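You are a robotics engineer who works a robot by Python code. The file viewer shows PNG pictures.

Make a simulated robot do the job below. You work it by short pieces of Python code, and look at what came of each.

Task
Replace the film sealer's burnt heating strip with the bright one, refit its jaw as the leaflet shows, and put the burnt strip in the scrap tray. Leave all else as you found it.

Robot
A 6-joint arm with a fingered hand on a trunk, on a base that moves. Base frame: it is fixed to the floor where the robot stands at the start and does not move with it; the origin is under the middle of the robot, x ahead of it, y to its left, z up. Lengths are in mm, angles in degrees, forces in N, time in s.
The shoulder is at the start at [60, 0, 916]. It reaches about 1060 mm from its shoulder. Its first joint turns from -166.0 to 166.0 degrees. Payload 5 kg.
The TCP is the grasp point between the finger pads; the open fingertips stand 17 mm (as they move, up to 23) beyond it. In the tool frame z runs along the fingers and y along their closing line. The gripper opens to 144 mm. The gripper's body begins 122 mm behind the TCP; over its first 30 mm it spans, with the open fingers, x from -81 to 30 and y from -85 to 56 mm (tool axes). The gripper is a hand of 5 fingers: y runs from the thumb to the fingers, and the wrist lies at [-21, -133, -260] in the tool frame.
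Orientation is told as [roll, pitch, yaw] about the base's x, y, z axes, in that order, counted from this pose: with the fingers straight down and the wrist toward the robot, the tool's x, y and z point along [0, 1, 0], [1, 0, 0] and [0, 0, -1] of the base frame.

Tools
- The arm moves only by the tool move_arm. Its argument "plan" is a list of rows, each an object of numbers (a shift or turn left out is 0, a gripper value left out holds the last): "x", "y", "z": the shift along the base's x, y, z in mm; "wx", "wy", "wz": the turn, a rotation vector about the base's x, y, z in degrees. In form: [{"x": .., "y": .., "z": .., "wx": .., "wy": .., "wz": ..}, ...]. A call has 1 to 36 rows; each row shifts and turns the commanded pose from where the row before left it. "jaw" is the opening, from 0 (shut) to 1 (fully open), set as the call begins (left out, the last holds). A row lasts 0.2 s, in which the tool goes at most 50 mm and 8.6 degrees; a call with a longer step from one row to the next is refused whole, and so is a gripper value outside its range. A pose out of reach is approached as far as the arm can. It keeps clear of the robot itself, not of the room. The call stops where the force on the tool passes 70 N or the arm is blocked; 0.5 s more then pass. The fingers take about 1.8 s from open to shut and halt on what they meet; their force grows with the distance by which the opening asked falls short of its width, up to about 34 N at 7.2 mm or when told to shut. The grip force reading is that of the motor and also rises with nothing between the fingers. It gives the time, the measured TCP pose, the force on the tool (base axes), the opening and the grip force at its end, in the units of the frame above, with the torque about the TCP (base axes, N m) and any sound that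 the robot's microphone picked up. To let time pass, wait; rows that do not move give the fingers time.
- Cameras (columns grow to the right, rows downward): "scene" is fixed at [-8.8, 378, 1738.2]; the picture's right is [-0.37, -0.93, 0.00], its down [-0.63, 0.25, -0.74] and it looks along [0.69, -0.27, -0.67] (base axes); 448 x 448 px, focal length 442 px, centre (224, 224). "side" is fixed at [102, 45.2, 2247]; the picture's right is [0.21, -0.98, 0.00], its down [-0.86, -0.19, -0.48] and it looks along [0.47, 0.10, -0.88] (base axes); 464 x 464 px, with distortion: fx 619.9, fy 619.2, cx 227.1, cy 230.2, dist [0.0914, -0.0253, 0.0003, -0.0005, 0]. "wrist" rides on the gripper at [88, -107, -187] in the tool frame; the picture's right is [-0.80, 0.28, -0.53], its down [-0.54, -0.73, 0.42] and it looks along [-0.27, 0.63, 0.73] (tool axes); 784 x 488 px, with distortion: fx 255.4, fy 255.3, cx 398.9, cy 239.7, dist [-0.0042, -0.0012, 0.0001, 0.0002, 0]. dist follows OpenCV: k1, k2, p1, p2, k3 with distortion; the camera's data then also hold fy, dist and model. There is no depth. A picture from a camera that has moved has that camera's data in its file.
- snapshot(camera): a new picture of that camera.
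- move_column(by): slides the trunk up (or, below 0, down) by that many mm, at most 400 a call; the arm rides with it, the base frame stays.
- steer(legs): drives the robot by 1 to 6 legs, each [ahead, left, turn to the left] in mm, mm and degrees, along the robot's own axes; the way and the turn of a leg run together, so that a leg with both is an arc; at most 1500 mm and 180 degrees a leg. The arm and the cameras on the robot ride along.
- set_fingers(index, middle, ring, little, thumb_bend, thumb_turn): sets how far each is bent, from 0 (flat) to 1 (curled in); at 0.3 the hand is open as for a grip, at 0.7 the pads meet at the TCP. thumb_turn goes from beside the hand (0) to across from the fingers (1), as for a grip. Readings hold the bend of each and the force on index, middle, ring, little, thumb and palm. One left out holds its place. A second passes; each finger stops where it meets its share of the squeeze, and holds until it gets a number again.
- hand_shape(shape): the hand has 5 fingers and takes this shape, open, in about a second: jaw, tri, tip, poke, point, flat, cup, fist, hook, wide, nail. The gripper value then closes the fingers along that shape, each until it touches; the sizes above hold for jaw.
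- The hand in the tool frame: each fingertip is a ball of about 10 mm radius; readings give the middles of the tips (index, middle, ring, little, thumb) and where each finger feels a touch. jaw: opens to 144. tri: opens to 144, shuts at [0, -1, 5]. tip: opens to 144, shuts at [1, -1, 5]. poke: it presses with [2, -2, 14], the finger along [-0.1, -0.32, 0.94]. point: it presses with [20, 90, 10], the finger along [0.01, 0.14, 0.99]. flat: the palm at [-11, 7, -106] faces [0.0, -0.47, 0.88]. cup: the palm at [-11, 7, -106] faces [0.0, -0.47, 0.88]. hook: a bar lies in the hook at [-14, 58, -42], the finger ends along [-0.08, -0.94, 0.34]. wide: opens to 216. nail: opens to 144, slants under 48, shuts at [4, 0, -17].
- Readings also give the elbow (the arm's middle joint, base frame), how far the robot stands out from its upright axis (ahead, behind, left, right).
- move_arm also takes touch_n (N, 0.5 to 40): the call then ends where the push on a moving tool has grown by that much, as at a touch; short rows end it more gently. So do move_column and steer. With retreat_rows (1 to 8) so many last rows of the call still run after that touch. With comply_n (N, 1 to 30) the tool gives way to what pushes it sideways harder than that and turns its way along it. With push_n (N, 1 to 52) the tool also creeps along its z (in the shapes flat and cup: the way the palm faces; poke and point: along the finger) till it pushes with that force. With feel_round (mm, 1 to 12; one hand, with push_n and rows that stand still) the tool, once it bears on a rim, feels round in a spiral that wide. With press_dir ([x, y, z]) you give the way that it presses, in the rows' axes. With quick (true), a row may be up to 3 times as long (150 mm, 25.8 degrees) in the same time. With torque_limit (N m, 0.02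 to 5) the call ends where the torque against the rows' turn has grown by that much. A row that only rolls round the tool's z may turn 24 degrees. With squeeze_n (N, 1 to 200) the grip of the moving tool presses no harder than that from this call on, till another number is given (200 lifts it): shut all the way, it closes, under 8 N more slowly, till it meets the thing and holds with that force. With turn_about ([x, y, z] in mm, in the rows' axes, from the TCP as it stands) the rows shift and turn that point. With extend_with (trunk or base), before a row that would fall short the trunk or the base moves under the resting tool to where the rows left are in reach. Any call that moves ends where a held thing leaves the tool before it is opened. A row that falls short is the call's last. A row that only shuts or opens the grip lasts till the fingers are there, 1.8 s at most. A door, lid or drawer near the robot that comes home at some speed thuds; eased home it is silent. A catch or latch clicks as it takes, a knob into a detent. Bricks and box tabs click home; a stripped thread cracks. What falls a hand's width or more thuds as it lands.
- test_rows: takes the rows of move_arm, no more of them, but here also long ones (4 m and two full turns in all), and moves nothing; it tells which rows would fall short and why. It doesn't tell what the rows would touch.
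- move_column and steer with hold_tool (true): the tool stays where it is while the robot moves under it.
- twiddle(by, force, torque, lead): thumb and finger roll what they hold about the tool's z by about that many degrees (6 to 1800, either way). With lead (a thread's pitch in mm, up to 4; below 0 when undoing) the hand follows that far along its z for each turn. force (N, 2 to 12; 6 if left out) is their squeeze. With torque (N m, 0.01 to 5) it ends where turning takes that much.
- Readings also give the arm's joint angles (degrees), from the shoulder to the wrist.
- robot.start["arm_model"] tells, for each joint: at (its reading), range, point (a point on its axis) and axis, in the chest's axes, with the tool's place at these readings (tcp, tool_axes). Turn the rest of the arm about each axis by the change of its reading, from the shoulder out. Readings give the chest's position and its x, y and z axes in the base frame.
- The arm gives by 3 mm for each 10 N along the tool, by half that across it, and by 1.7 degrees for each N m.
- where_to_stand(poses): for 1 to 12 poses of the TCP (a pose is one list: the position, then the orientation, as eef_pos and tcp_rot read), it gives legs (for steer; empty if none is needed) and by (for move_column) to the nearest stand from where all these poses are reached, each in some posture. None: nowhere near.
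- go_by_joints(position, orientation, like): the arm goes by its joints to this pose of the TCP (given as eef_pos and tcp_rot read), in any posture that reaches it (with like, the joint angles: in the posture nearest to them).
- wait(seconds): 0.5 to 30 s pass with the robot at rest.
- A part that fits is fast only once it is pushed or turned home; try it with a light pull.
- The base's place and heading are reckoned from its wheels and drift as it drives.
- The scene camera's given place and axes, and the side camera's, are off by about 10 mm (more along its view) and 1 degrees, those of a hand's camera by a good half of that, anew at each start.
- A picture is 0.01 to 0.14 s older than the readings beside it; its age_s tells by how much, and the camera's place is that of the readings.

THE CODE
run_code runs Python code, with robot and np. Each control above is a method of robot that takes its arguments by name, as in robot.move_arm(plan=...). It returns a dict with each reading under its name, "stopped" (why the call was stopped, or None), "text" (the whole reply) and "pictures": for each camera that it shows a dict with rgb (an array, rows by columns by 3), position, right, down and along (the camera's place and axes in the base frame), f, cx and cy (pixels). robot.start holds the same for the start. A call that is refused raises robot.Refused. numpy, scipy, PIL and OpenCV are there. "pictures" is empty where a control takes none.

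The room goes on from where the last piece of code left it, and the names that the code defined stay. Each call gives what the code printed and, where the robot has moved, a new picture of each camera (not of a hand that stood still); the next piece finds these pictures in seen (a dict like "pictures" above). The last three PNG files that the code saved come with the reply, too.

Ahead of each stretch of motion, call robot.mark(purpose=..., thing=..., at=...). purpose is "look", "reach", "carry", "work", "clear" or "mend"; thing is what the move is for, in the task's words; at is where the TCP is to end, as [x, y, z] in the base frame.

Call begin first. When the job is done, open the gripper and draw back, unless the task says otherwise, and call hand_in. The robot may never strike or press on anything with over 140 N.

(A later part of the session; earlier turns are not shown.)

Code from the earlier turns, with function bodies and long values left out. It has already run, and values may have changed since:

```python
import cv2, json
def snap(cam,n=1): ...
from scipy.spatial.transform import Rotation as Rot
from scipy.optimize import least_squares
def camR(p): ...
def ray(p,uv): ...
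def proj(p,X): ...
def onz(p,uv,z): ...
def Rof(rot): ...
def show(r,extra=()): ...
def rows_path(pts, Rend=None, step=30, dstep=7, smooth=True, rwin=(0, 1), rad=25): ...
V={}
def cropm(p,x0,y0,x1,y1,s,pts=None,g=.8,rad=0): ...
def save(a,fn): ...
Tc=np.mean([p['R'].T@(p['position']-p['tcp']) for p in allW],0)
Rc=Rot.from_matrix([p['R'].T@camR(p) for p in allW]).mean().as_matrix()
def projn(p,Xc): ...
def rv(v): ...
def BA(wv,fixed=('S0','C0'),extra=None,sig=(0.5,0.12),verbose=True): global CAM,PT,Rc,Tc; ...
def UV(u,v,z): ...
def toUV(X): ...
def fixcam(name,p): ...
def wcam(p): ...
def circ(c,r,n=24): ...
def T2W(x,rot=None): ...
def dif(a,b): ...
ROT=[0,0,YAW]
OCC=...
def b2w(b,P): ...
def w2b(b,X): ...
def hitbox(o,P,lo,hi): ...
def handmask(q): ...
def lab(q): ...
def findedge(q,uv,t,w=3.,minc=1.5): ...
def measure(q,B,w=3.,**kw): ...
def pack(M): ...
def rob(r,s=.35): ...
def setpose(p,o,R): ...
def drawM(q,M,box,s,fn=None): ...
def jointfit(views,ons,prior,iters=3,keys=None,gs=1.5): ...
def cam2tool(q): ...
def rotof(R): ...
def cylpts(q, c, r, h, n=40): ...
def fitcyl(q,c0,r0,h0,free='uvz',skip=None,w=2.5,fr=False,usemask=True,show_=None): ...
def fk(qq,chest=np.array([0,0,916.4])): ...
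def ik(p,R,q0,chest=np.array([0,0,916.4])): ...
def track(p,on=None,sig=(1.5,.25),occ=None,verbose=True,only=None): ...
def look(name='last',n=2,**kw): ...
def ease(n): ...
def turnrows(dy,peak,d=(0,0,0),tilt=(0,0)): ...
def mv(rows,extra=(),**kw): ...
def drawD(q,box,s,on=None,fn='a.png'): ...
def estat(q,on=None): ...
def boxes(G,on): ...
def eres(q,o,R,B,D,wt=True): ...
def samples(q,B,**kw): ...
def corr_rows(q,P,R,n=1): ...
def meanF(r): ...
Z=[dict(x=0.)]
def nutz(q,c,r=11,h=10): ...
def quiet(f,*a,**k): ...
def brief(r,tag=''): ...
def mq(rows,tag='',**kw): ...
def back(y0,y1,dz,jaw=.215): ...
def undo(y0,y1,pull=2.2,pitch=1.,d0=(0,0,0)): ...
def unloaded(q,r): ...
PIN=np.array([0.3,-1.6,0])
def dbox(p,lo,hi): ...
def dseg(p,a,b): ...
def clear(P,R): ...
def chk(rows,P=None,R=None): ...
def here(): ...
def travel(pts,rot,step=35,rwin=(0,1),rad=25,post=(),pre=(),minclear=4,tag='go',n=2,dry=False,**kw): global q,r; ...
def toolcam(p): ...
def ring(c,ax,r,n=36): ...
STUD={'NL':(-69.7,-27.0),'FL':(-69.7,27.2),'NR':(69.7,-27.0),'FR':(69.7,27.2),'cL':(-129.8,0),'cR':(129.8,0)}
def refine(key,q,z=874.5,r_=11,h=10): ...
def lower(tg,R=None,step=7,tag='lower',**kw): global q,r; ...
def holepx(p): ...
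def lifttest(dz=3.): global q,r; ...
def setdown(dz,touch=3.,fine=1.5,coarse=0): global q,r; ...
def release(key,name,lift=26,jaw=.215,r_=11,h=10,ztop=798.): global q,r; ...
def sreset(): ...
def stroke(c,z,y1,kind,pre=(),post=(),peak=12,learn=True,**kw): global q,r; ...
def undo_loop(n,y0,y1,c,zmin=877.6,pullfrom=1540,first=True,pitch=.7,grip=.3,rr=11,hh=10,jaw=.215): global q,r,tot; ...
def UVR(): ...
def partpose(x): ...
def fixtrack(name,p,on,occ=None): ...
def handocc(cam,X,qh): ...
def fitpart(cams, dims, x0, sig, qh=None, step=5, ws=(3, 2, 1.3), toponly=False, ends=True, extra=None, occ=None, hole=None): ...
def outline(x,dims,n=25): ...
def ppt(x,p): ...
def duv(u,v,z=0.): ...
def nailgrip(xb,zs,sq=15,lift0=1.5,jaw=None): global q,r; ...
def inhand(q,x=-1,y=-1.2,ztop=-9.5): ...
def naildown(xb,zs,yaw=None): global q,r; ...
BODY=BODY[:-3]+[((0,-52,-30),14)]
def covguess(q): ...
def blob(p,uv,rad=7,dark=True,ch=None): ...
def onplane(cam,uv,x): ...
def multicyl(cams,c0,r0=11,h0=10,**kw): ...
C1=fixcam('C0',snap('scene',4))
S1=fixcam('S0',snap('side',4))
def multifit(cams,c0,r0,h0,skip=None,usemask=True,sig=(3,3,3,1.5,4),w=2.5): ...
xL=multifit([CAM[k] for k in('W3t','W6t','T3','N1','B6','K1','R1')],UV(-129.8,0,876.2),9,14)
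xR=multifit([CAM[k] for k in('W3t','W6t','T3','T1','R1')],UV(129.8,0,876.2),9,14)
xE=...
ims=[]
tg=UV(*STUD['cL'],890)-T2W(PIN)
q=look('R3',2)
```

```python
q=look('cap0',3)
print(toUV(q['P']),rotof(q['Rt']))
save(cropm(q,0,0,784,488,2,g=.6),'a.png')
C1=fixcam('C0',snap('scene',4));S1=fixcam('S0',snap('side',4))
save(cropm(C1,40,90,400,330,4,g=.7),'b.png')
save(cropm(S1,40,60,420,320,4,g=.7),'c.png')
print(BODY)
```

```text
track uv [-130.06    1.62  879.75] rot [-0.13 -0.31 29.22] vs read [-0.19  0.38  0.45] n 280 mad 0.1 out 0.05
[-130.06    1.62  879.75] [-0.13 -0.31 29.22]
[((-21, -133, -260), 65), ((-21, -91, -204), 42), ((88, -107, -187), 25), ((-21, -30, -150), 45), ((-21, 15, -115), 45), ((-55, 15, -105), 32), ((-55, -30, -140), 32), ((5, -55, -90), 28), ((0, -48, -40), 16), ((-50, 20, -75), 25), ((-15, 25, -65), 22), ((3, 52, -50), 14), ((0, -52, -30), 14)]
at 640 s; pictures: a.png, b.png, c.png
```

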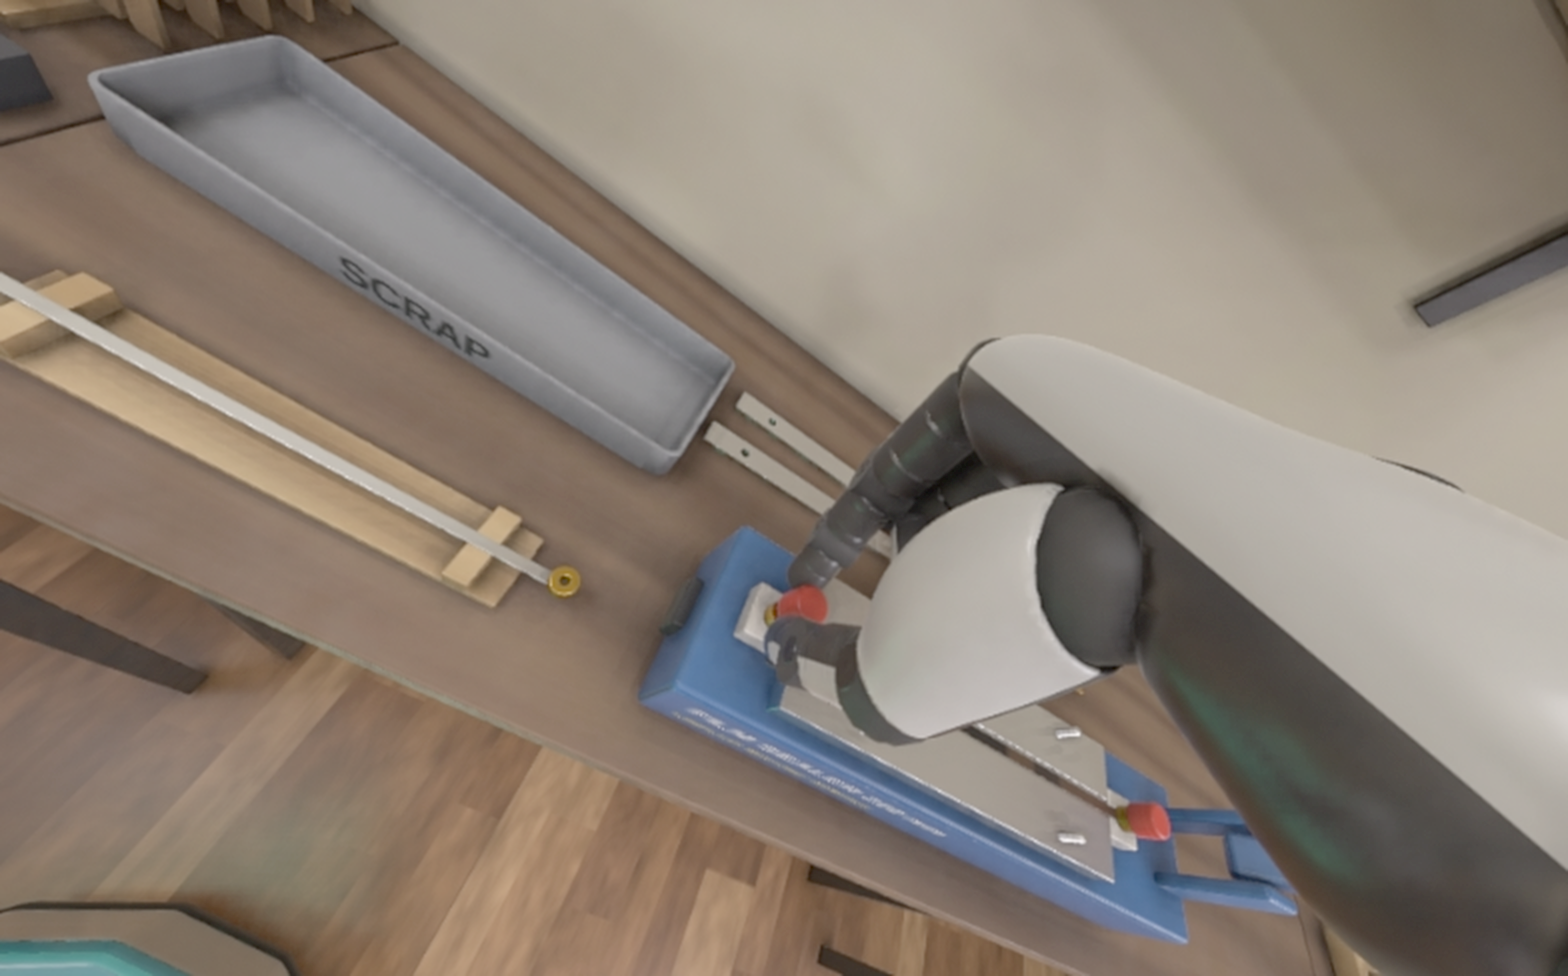

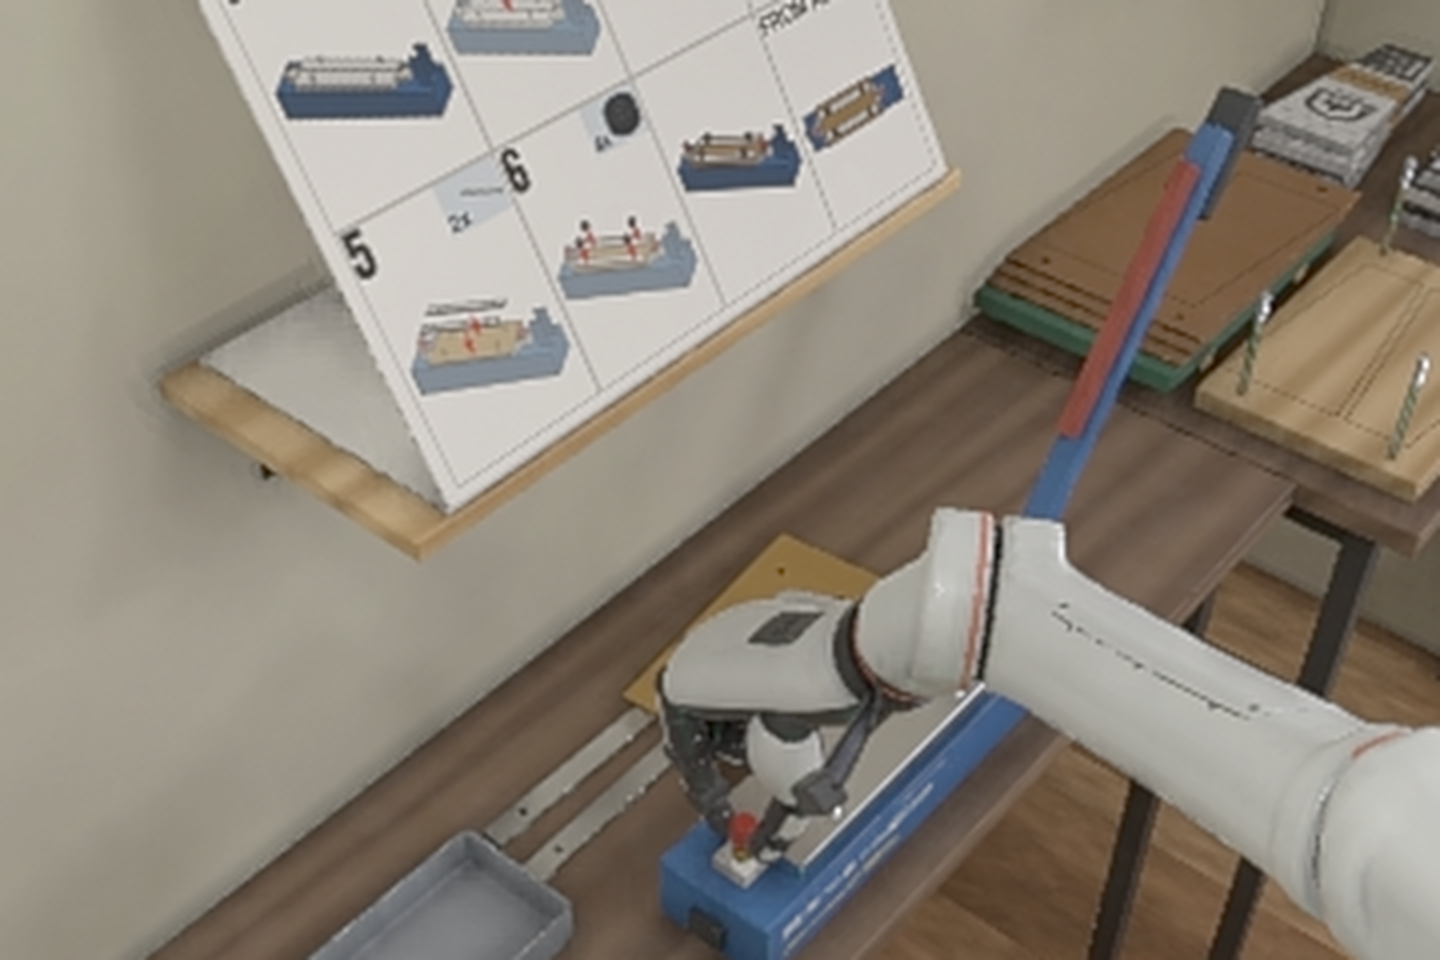

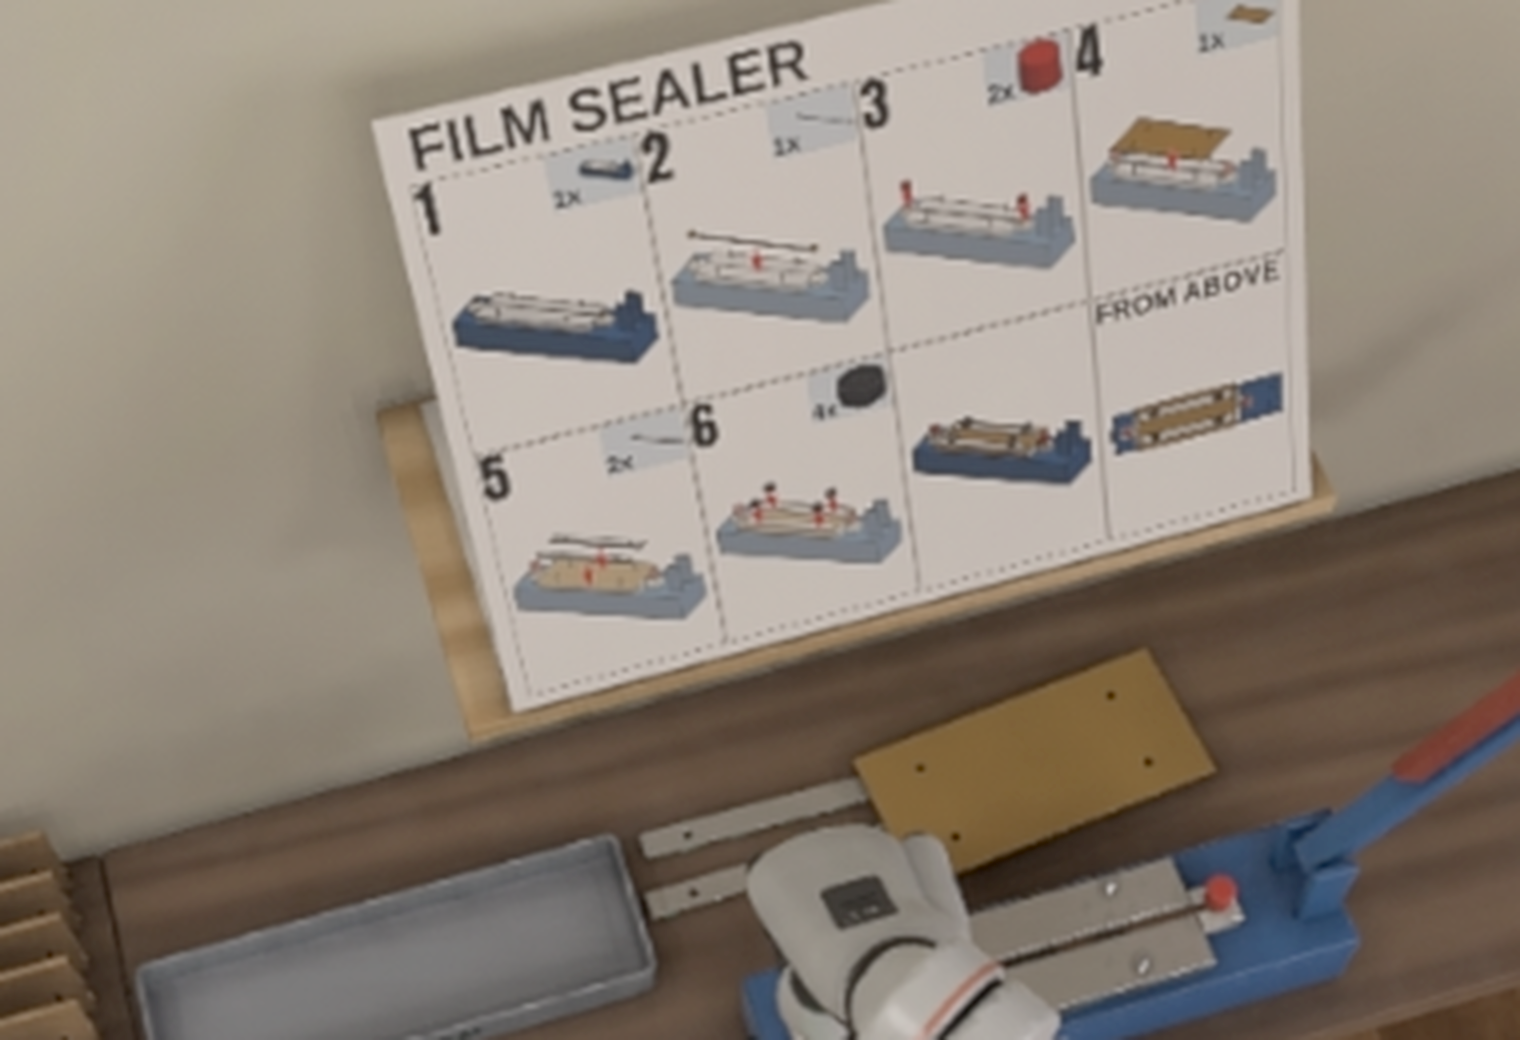

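```python
PK={'L':UV(-300,38,783),'R':UV(-262,40,783)}
robot.mark(purpose='carry',thing='left red cap',at=(PK['L']+[0,0,15]).tolist())
r=mq([dict(z=2),dict(z=3),dict(z=4),dict(z=5),dict(z=5)],'lift',touch_n=6);q=look('capL1',3)
save(cropm(q,330,250,470,360,8,g=.6),'a.png')
C1=fixcam('C0',snap('scene',4))
c_=proj(C1,UV(-130,0,865)).astype(int);save(cropm(C1,c_[0]-30,c_[1]-30,c_[0]+30,c_[1]+25,16,g=.7),'b.png')
print(r['finger forces'],r['touch'])
```

```text
lift t 641.7 uv [-129.46    1.5   899.2 ] [-0.2, -0.2, 29.1] F [-0.8 -0.3 -0.4] M [0.01, -0.03, -0.01] open 13.1 None []
  track uv [-129.95    1.34  898.11] rot [ 0.01 -0.3  29.22] vs read [-0.39  0.35 -1.09] n 259 mad 0.11 out 0.03
[7.3, 0.0, 0.1, 0.0, 7.5, 0.0] [[-0.9, 8.1, 5.2], None, None, None, [-2.0, -10.8, 3.7]]
at 642 s; pictures: scene, wrist, side, a.png, b.png
```

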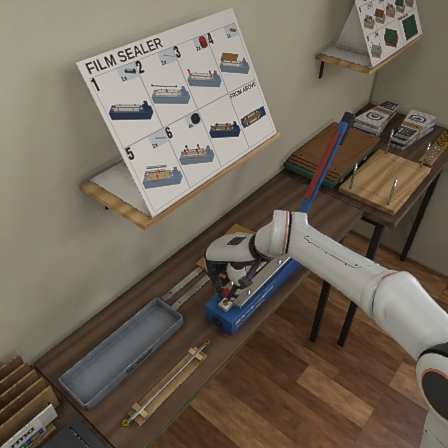

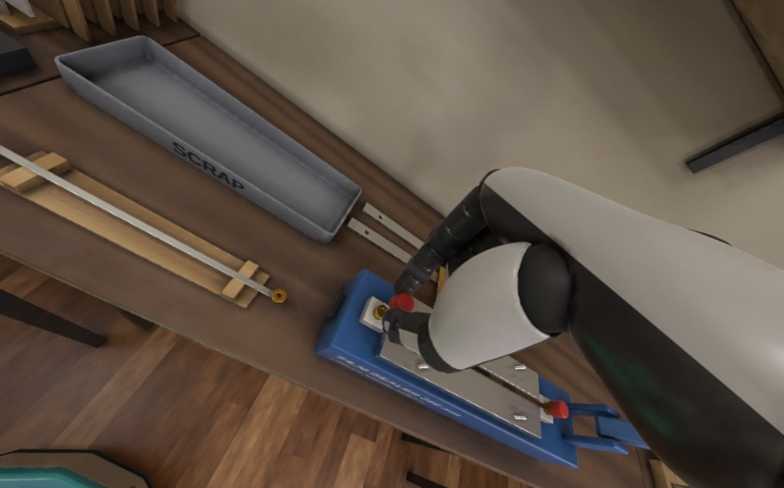

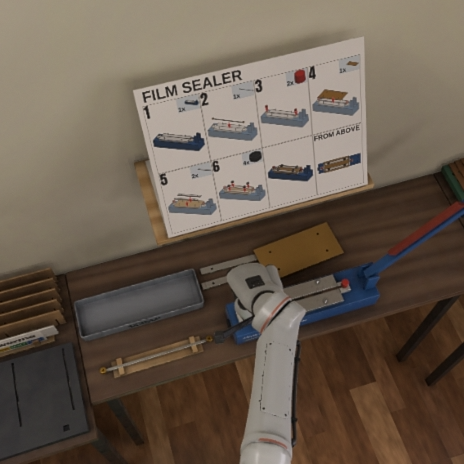

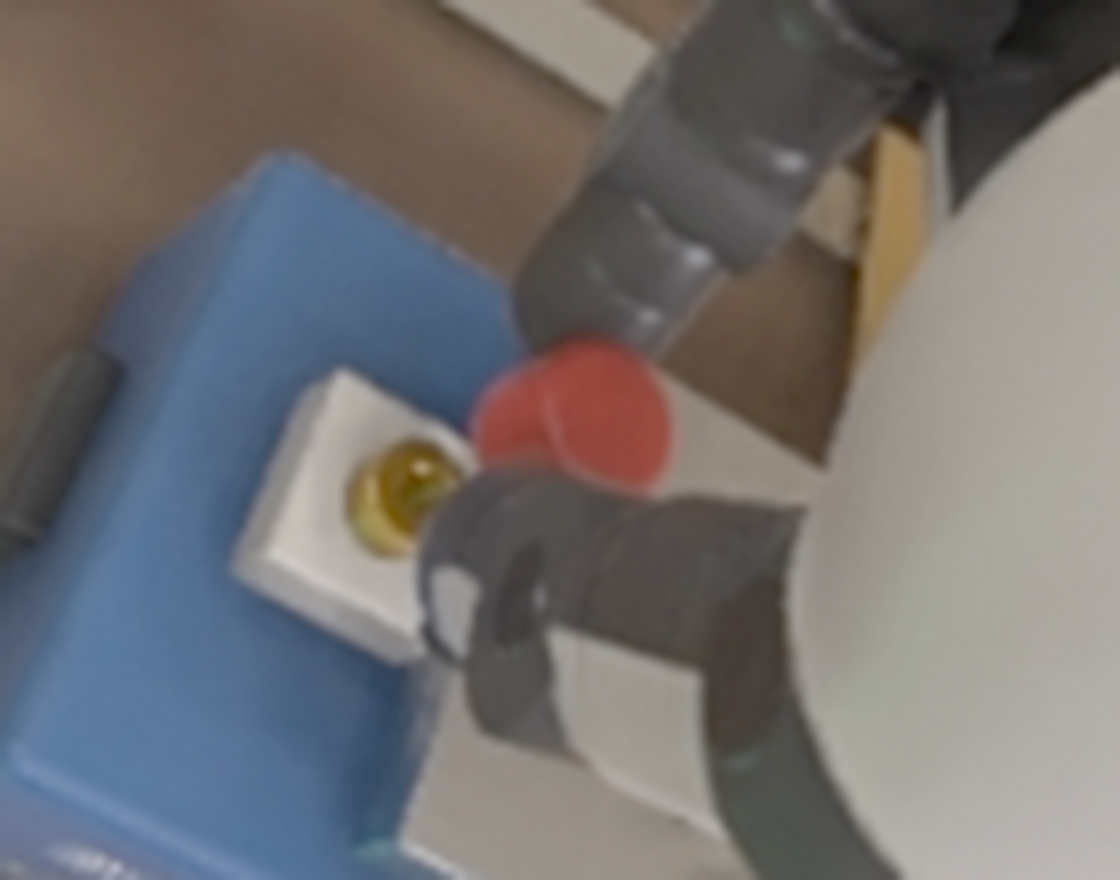

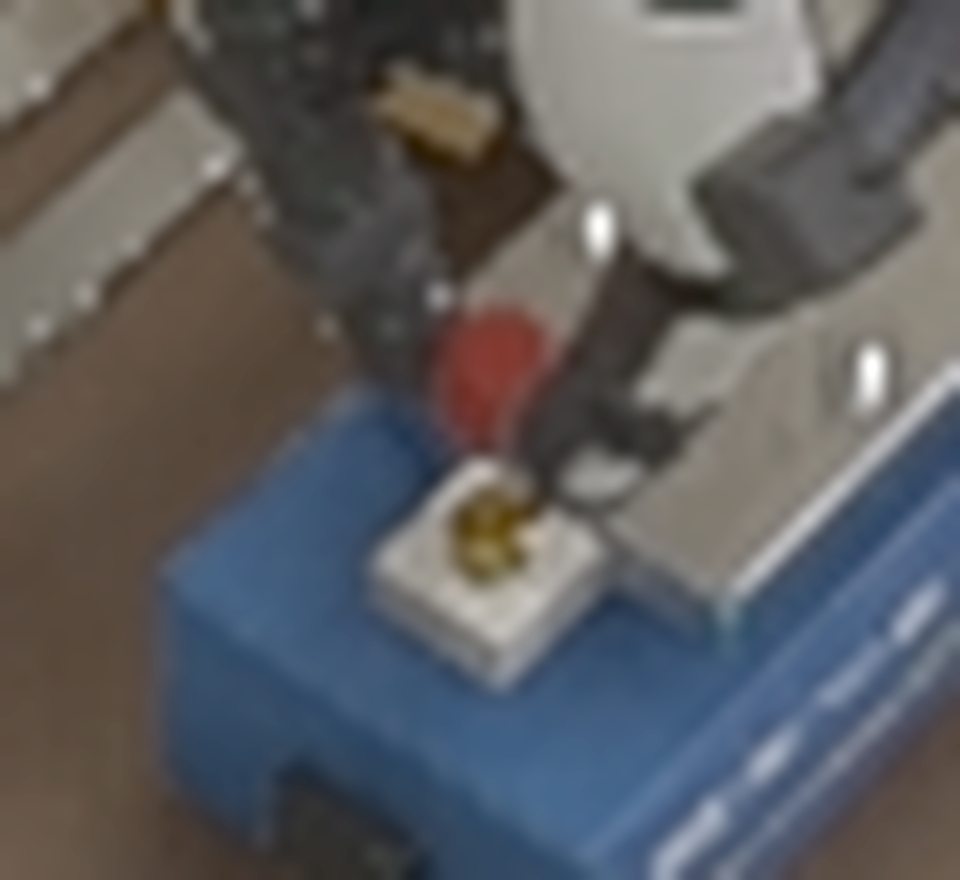

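```python
from scipy.ndimage import map_coordinates
def redness(cam):
    im=cam['rgb'].astype(float);return im[...,0]-.5*(im[...,1]+im[...,2])
def capaxis(x): return Rot.from_rotvec(UVd([x[3],x[4],0]),degrees=True).apply([0,0,1.])
def UVd(d): return UV(d[0],d[1],d[2])-UV(0,0,0)
def cappts(cam,x,n=36):
    # x=[u,v,ztop,tilt about u,tilt about v,r,h]; returns params (angle,level) of outline + top rim
    c=UV(*x[:3]);a=capaxis(x);e1=np.cross([0,1,0],a);e1/=np.linalg.norm(e1);e2=np.cross(a,e1)
    th=np.linspace(0,2*np.pi,n,endpoint=False);nr=np.outer(np.cos(th),e1)+np.outer(np.sin(th),e2);d=cam['position']-c
    fr=(nr@d)>x[5]
    L=[(t,0,0) for t in th]+[(t,1,0) for t in th[fr]]
    t0=np.arctan2(d@e2,d@e1);da=np.arccos(x[5]/np.hypot(d@e1,d@e2))
    for s in(-1,1):
        for l in np.linspace(.15,.85,5): L.append((t0+s*da,l,1))
    return np.array(L)
def capX(x,L):
    c=UV(*x[:3]);a=capaxis(x);e1=np.cross([0,1,0],a);e1/=np.linalg.norm(e1);e2=np.cross(a,e1)
    nr=np.outer(np.cos(L[:,0]),e1)+np.outer(np.sin(L[:,0]),e2)
    X=c+x[5]*nr-np.outer(L[:,1]*x[6],a);T=np.where(L[:,2:3]>0,a,np.cross(a,nr));return X,T
x=np.array([-129,0,900,0,0,9,16.])
L=cappts(q,x);X,T=capX(x,L)
save(cropm(q,375,280,430,330,16,proj(q,X),g=.6),'a.png')
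x=np.array([130.6,.5,875.5,0,0,9,16.]);L=cappts(q,x);X,T=capX(x,L)
save(cropm(q,525,385,585,435,16,proj(q,X),g=.6),'b.png')
```

```text
at 642 s; pictures: a.png, b.png
```

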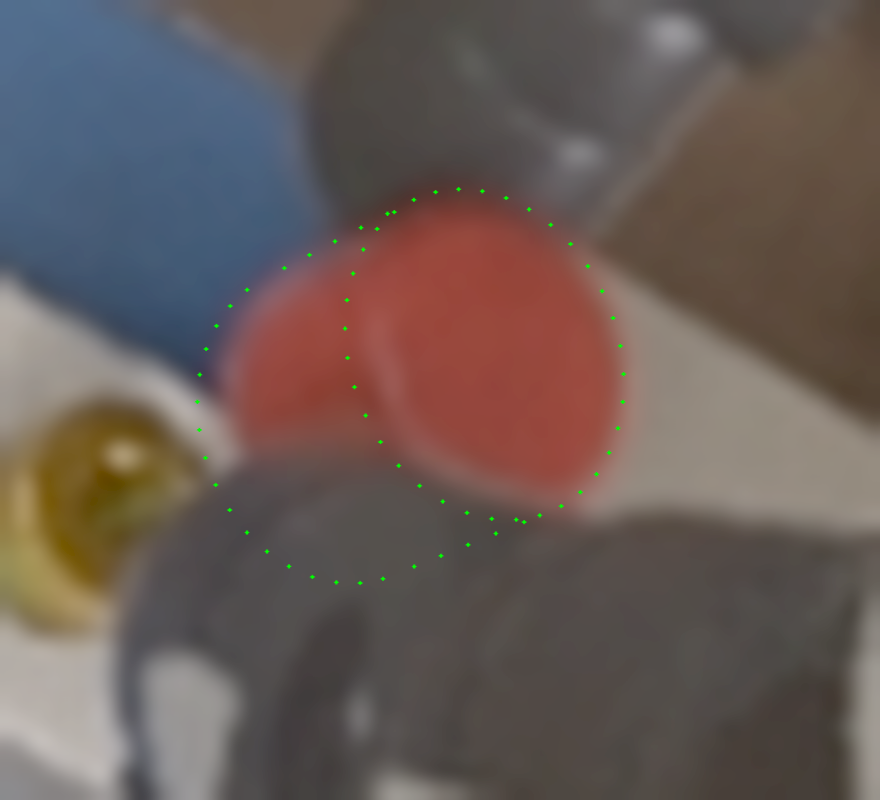

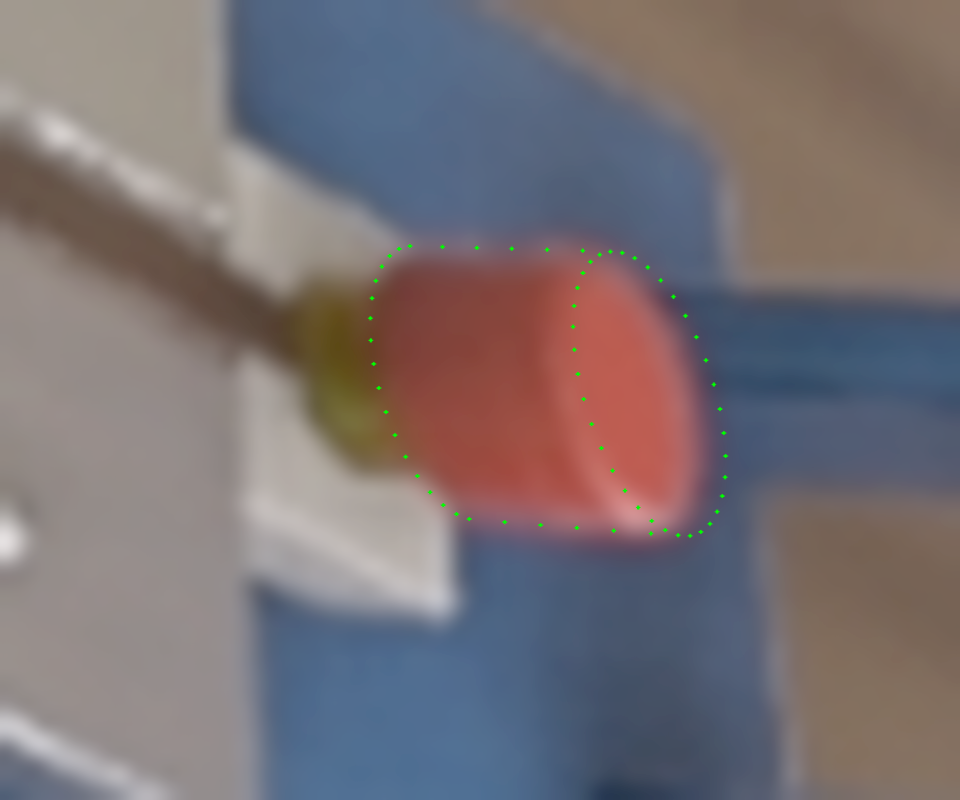

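```python
def fitcap(cams,x0,sig,ws=(2.5,1.5,1.2),rim=False,skip=None,verbose=True):
    x=np.array(x0,float);x0=x.copy();sig=np.array(sig,float)
    for w_ in ws:
        obs=[]
        for cam in cams:
            L=cappts(cam,x);X,T=capX(x,L);uv=proj(cam,X);t=proj(cam,X+T*.1)-uv;t/=np.linalg.norm(t,axis=1)[:,None]
            hull=cv2.convexHull(uv.astype(np.float32));mm=[];cen=uv.mean(0);wr=cam['rgb'].shape[1]==784
            if wr and 'tips' in cam:
                hk=np.zeros((488,784),np.uint8);tp=projn(cam,(cam['tips']-Tc)@Rc);cv2.line(hk,tuple(np.round(tp[4]).astype(int).tolist()),(440,335),1,32)
            for i in range(len(L)):
                onh=cv2.pointPolygonTest(hull,tuple(map(float,uv[i])),True)<.3
                if not onh and not(rim and wr): continue
                if wr and 'tips' in cam and hk[int(uv[i,1]+.5),int(uv[i,0]+.5)]: continue
                if skip and skip(cam,uv[i]): continue
                e=findedge(cam,uv[i],t[i],w_ if wr else min(w_,1.3))
                if e: mm.append((i,e[0],e[1]))
            if mm: obs.append((cam,L[[m[0] for m in mm]],np.array([m[1] for m in mm]),np.array([m[2] for m in mm])))
        res=lambda x:[((proj(cam,capX(x,L)[0]).reshape(-1,2)-U)*N).sum(1) for cam,L,U,N in obs]
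        f=lambda x:np.concatenate([rob(e,.3)*.6 for e in res(x)]+[(x-x0)/sig])
        x=least_squares(f,x,method='lm',x_scale=sig).x
    fitcap.obs=obs
    if verbose: print('  cap',x,[(len(e),np.median(np.abs(e)).round(2)) for e in res(x)])
    return x
S1=fixcam('S0',snap('side',4))
xr=fitcap([q,S1],[130.6,.5,874,0,0,9,14.5],[2,2,2,.01,.01,1,2])
xr=fitcap([q],[130.3,.5,874,0,0,9,14.5],[.2,.2,2,.01,.01,1,2])
a=cropm(q,525,385,585,435,12,proj(q,capX(xr,cappts(q,xr))[0]),g=.6)
xl=fitcap([q],[-129,0,899,0,0,xr[5],xr[6]],[2,.5,2,3,8,.3,.3])
xl2=fitcap([q,C1],xl,[2,.5,2,3,8,.3,.3])
b=cropm(q,372,280,432,330,12,proj(q,capX(xl,cappts(q,xl))[0]),g=.6)
c_=proj(C1,UV(-130,0,890)).astype(int);c=cropm(C1,c_[0]-15,c_[1]-12,c_[0]+15,c_[1]+13,24,proj(C1,capX(xl2,cappts(C1,xl2))[0]),g=.7)
save(np.hstack([a,b,c]),'a.png');print(toUV(q['P']))
```

```text
cap [129.76   0.08 873.92   0.    -0.     8.62  13.86] [(50, np.float64(0.14)), (47, np.float64(0.15))]
  cap [130.34   0.36 873.5   -0.    -0.     8.78  13.71] [(50, np.float64(0.13))]
  cap [-128.25   -0.02  899.06    1.43   -0.28    8.76   13.67] [(27, np.float64(0.07))]
  cap [-128.37    0.05  898.95    2.27   -1.11    8.66   13.68] [(27, np.float64(0.1)), (42, np.float64(0.2))]
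[-129.95    1.34  898.11]
at 642 s; pictures: none, as the robot has not moved
```

```python
tg=UV(-301.6,38.5,806)
travel([UV(-225,25,905),UV(-301.6,38.5,860),tg],ROT,step=38,rad=45,minclear=3)
save(cropm(q,310,230,490,370,6,g=.6),'a.png');print(r['finger forces'],r['touch'])
```

```text
rows 10 clear {'tray': 29}
go t 644.1 uv [-300.18   39.46  808.1 ] [-0.3, 0.1, 29.2] F [-0.8  0.1  0.7] M [0.01, 0.0, -0.02] open 13.0 None []
  track uv [-299.67   38.68  806.95] rot [-0.27  0.12 29.24] vs read [-0.43 -0.82 -1.15] n 130 mad 0.22 out 0.14
      err [ 1.1  -1.6   0.95]
[7.3, 0.1, 0.1, 0.0, 6.9, 0.0] [[-0.4, 7.9, 6.1], None, None, None, [-1.6, -9.9, 4.1]]
at 644 s; pictures: scene, wrist, side, a.png
```

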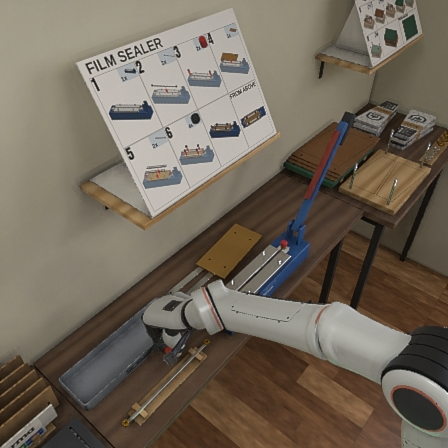

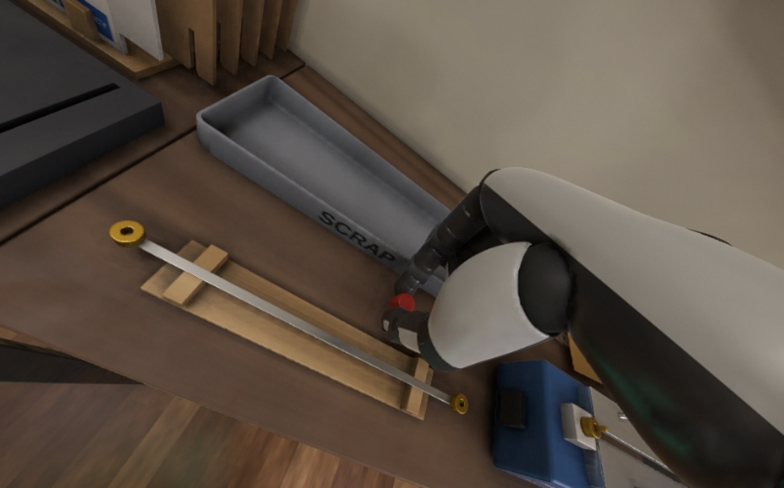

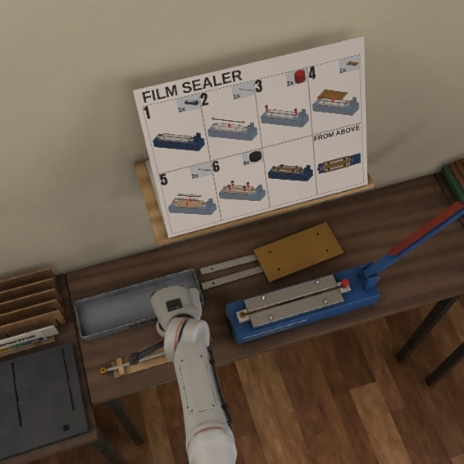

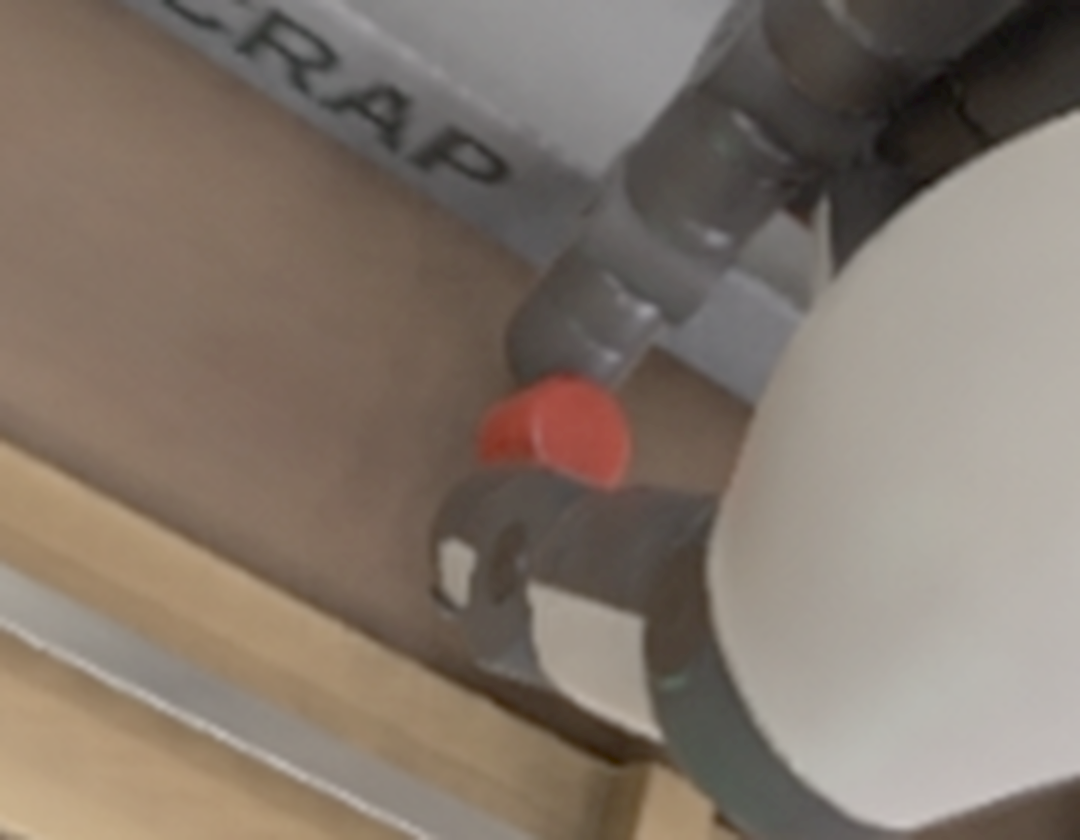

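```python
q=look('stripv1',5)
a=cropm(q,100,205,180,265,10,g=.6);b=cropm(q,430,380,490,425,13,g=.6);c=cropm(q,550,395,630,455,10,g=.6)
save(np.hstack([a[:585],b]),'a.png');save(c,'b.png')
setdown(8,touch=2.5,fine=1.3,coarse=4.5)
save(cropm(q,310,230,490,370,6,g=.6),'c.png')
```

```text
track uv [-299.69   38.69  806.92] rot [-0.27  0.12 29.24] vs read [-0.44 -0.8  -1.18] n 128 mad 0.22 out 0.12
down t 646.3 uv [-300.59   40.15  798.8 ] [-0.3, 0.0, 29.2] F [0.  0.2 1.3] M [-0.01, 0.01, 0.03] open 9.1 stopped in row 9: the force on the tool changed by as much as was asked; the commanded pose now lies on the row's line, as far along as the tool got ["stopped in row 9: the force on the tool changed by as much as was asked; the commanded pose now lies on the row's line, as far along as the tool got"]
      true [-300.53   38.91  798.33] [11.0, 9.8] [[0.0, 8.9, 5.8], None, None, None, [-2.0, -10.4, 3.4]]
at 646 s; pictures: scene, wrist, side, a.png, b.png, c.png
```

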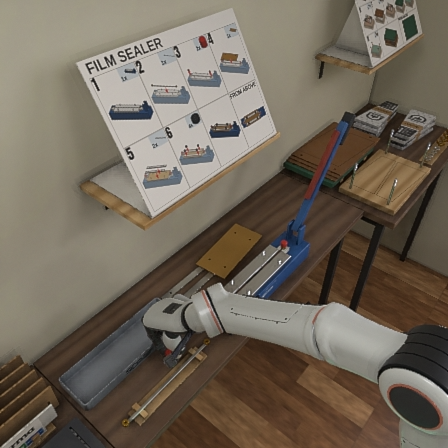

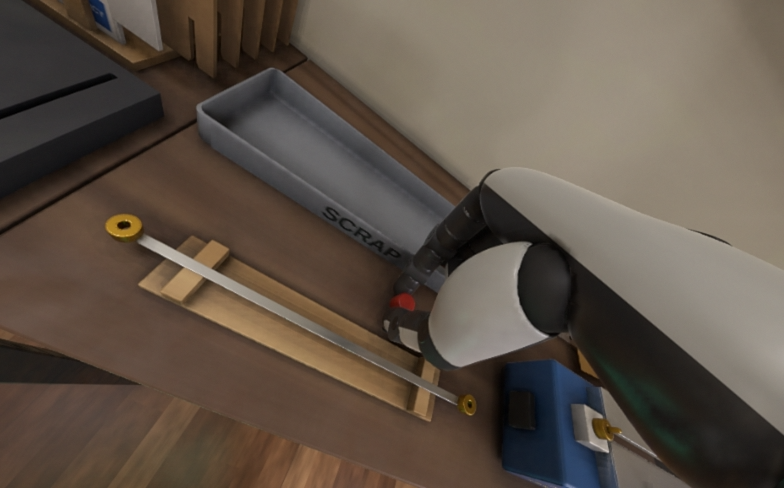

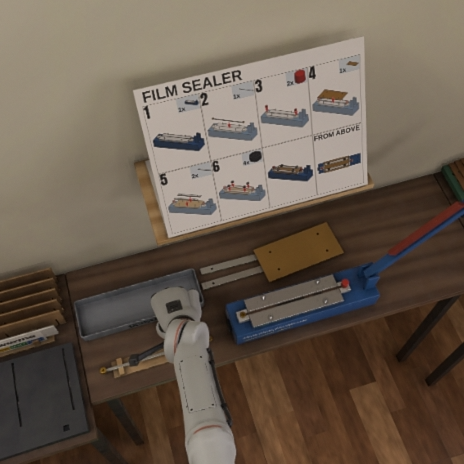

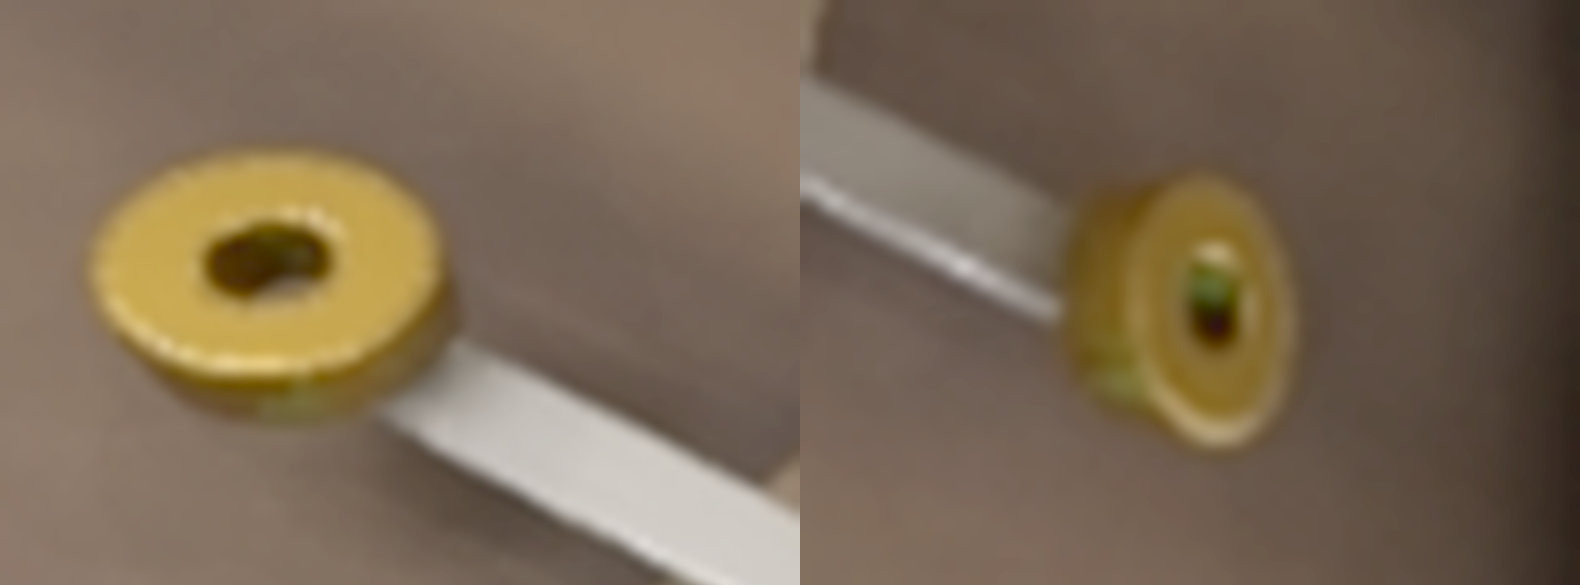

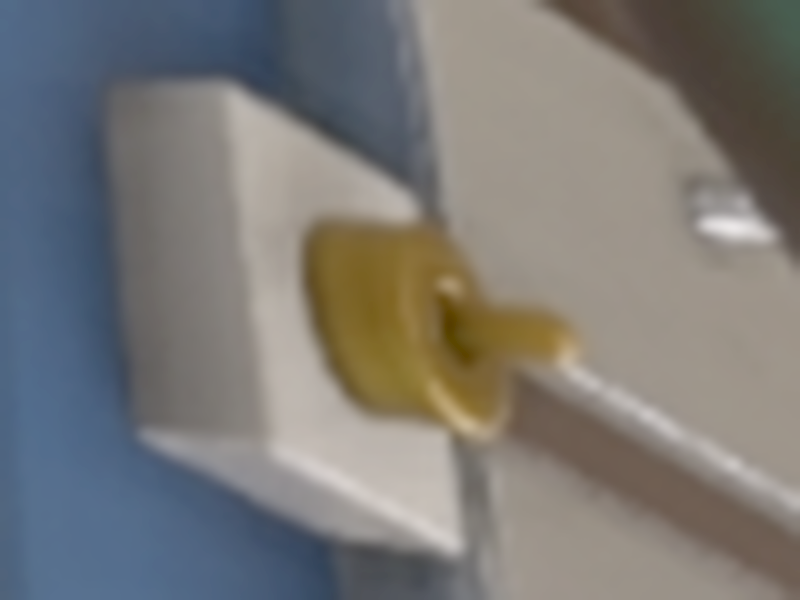

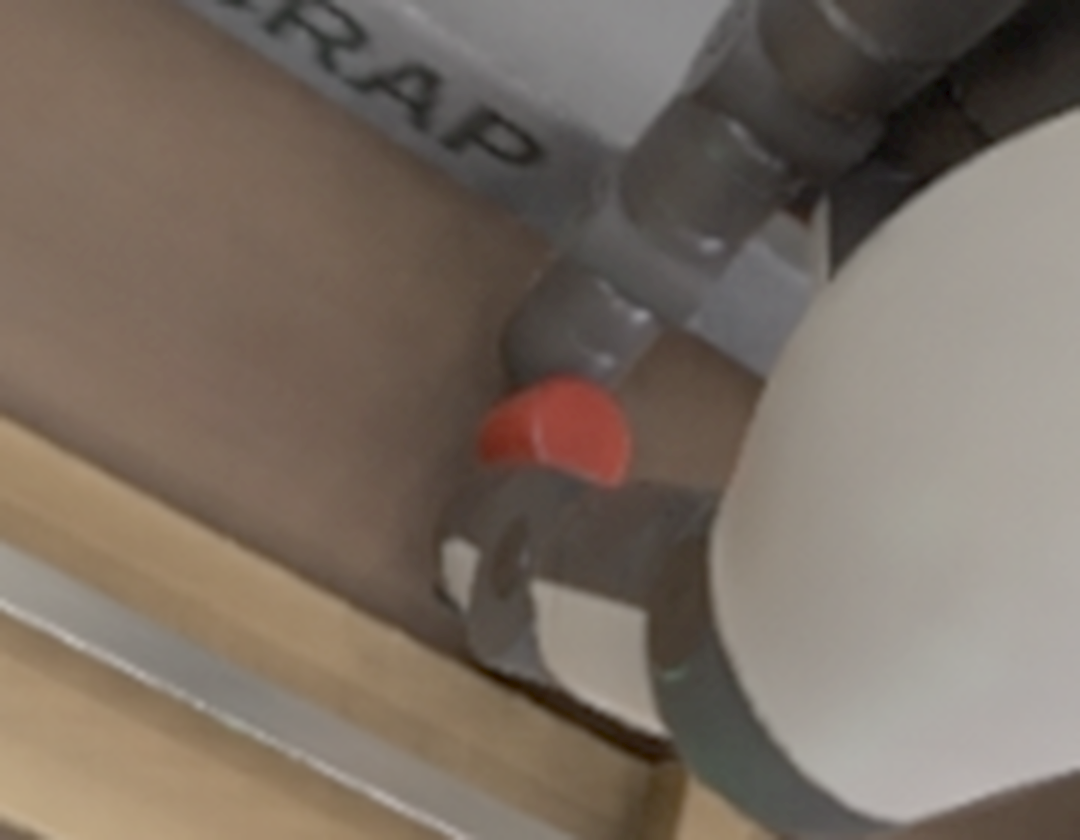

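```python
rim=np.array([UV(u,75,813) for u in np.arange(-513,-205,12)]+[UV(u,173,813) for u in np.arange(-513,-205,12)])
tc=toolcam(q)
ctr=[(404,287),(410,278),(419,266),(430,254),(442,240),(455,225)]
for p_ in ctr:
    o,v=ray(tc,p_);X=o+v*(2-o[0])/v[0];print(p_,X)
save(cropm(q,180,50,520,340,4,np.vstack([proj(q,rim),ctr]),g=.6),'a.png')
print(r['fingertips'])
```

```text
(404, 287) [  2.   -13.56  -2.89]
(410, 278) [  2.   -21.21   3.39]
(419, 266) [  2.   -30.57  13.69]
(430, 254) [  2.   -37.97  27.4 ]
(442, 240) [  2.   -46.97  41.27]
(455, 225) [  2.   -56.07  55.74]
[[1.9, 13.7, 5.9], [-12.5, -4.1, -83.3], [-36.1, -6.0, -92.7], [-52.9, -8.5, -99.5], [-0.6, -18.2, 3.8]]
at 646 s; pictures: a.png
```

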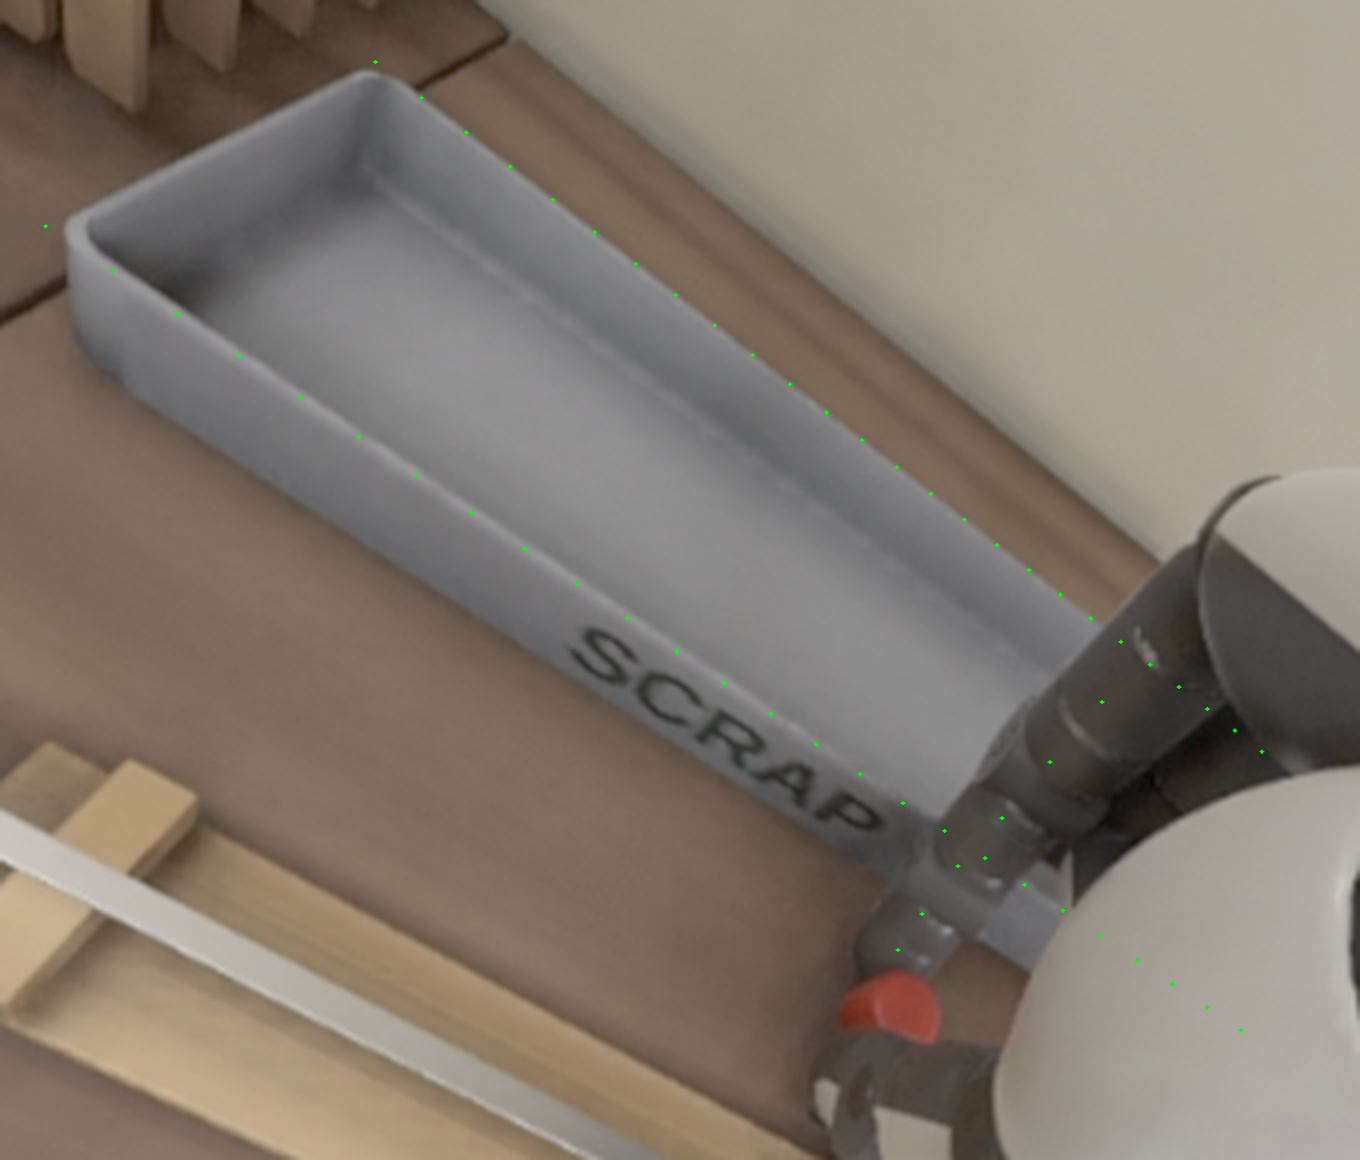

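```python
C2=fixcam('C0',snap('scene',5));S2=fixcam('S0',snap('side',5))
def shiftof(A,B,x0,y0,x1,y1):
    a=A['rgb'][y0:y1,x0:x1].astype(np.float32).mean(2);b=B['rgb'][y0:y1,x0:x1].astype(np.float32).mean(2)
    w=np.eye(2,3,dtype=np.float32);cc,w=cv2.findTransformECC(a,b,w,cv2.MOTION_TRANSLATION,(3,200,1e-6),None,1);return w[:,2],round(cc,3)
print(shiftof(S1,S2,72,290,110,342),shiftof(S1,S2,186,264,208,286),shiftof(CAM['S0'],S2,72,290,110,342),shiftof(CAM['S0'],S2,186,264,199,286))
print(shiftof(C1,C2,55,370,100,412))
print(r['moment'],r['wrist_force'])
# rim of the tray from this view
for nm,v_ in(('near',75),('far',173)):
    out=[]
    for u in np.arange(-495,-320,25):
        X=UV(u,v_,813);uv=proj(q,X);t=proj(q,UV(u+1,v_,813))-uv;t/=np.linalg.norm(t);e=findedge(q,uv,t,2.5)
        if e: out.append(toUV(onz(q,e[0],813))[1].round(1))
    print(nm,out)
```

```text
(array([-0.1 , -0.11], dtype=float32), 0.992) (array([-0.08, -0.02], dtype=float32), 0.985) (array([-0.08, -0.06], dtype=float32), 0.993) (array([-0.02, -0.12], dtype=float32), 0.962)
(array([-0.12,  0.  ], dtype=float32), 0.991)
[-0.01, 0.01, 0.03] [0.0, 0.2, 1.3]
near [np.float64(76.8), np.float64(76.5), np.float64(76.6), np.float64(76.5), np.float64(76.6), np.float64(76.8), np.float64(73.3)]
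far [np.float64(173.2), np.float64(173.1), np.float64(173.2), np.float64(173.2), np.float64(173.2), np.float64(173.2), np.float64(173.2)]
at 646 s; pictures: none, as the robot has not moved
```

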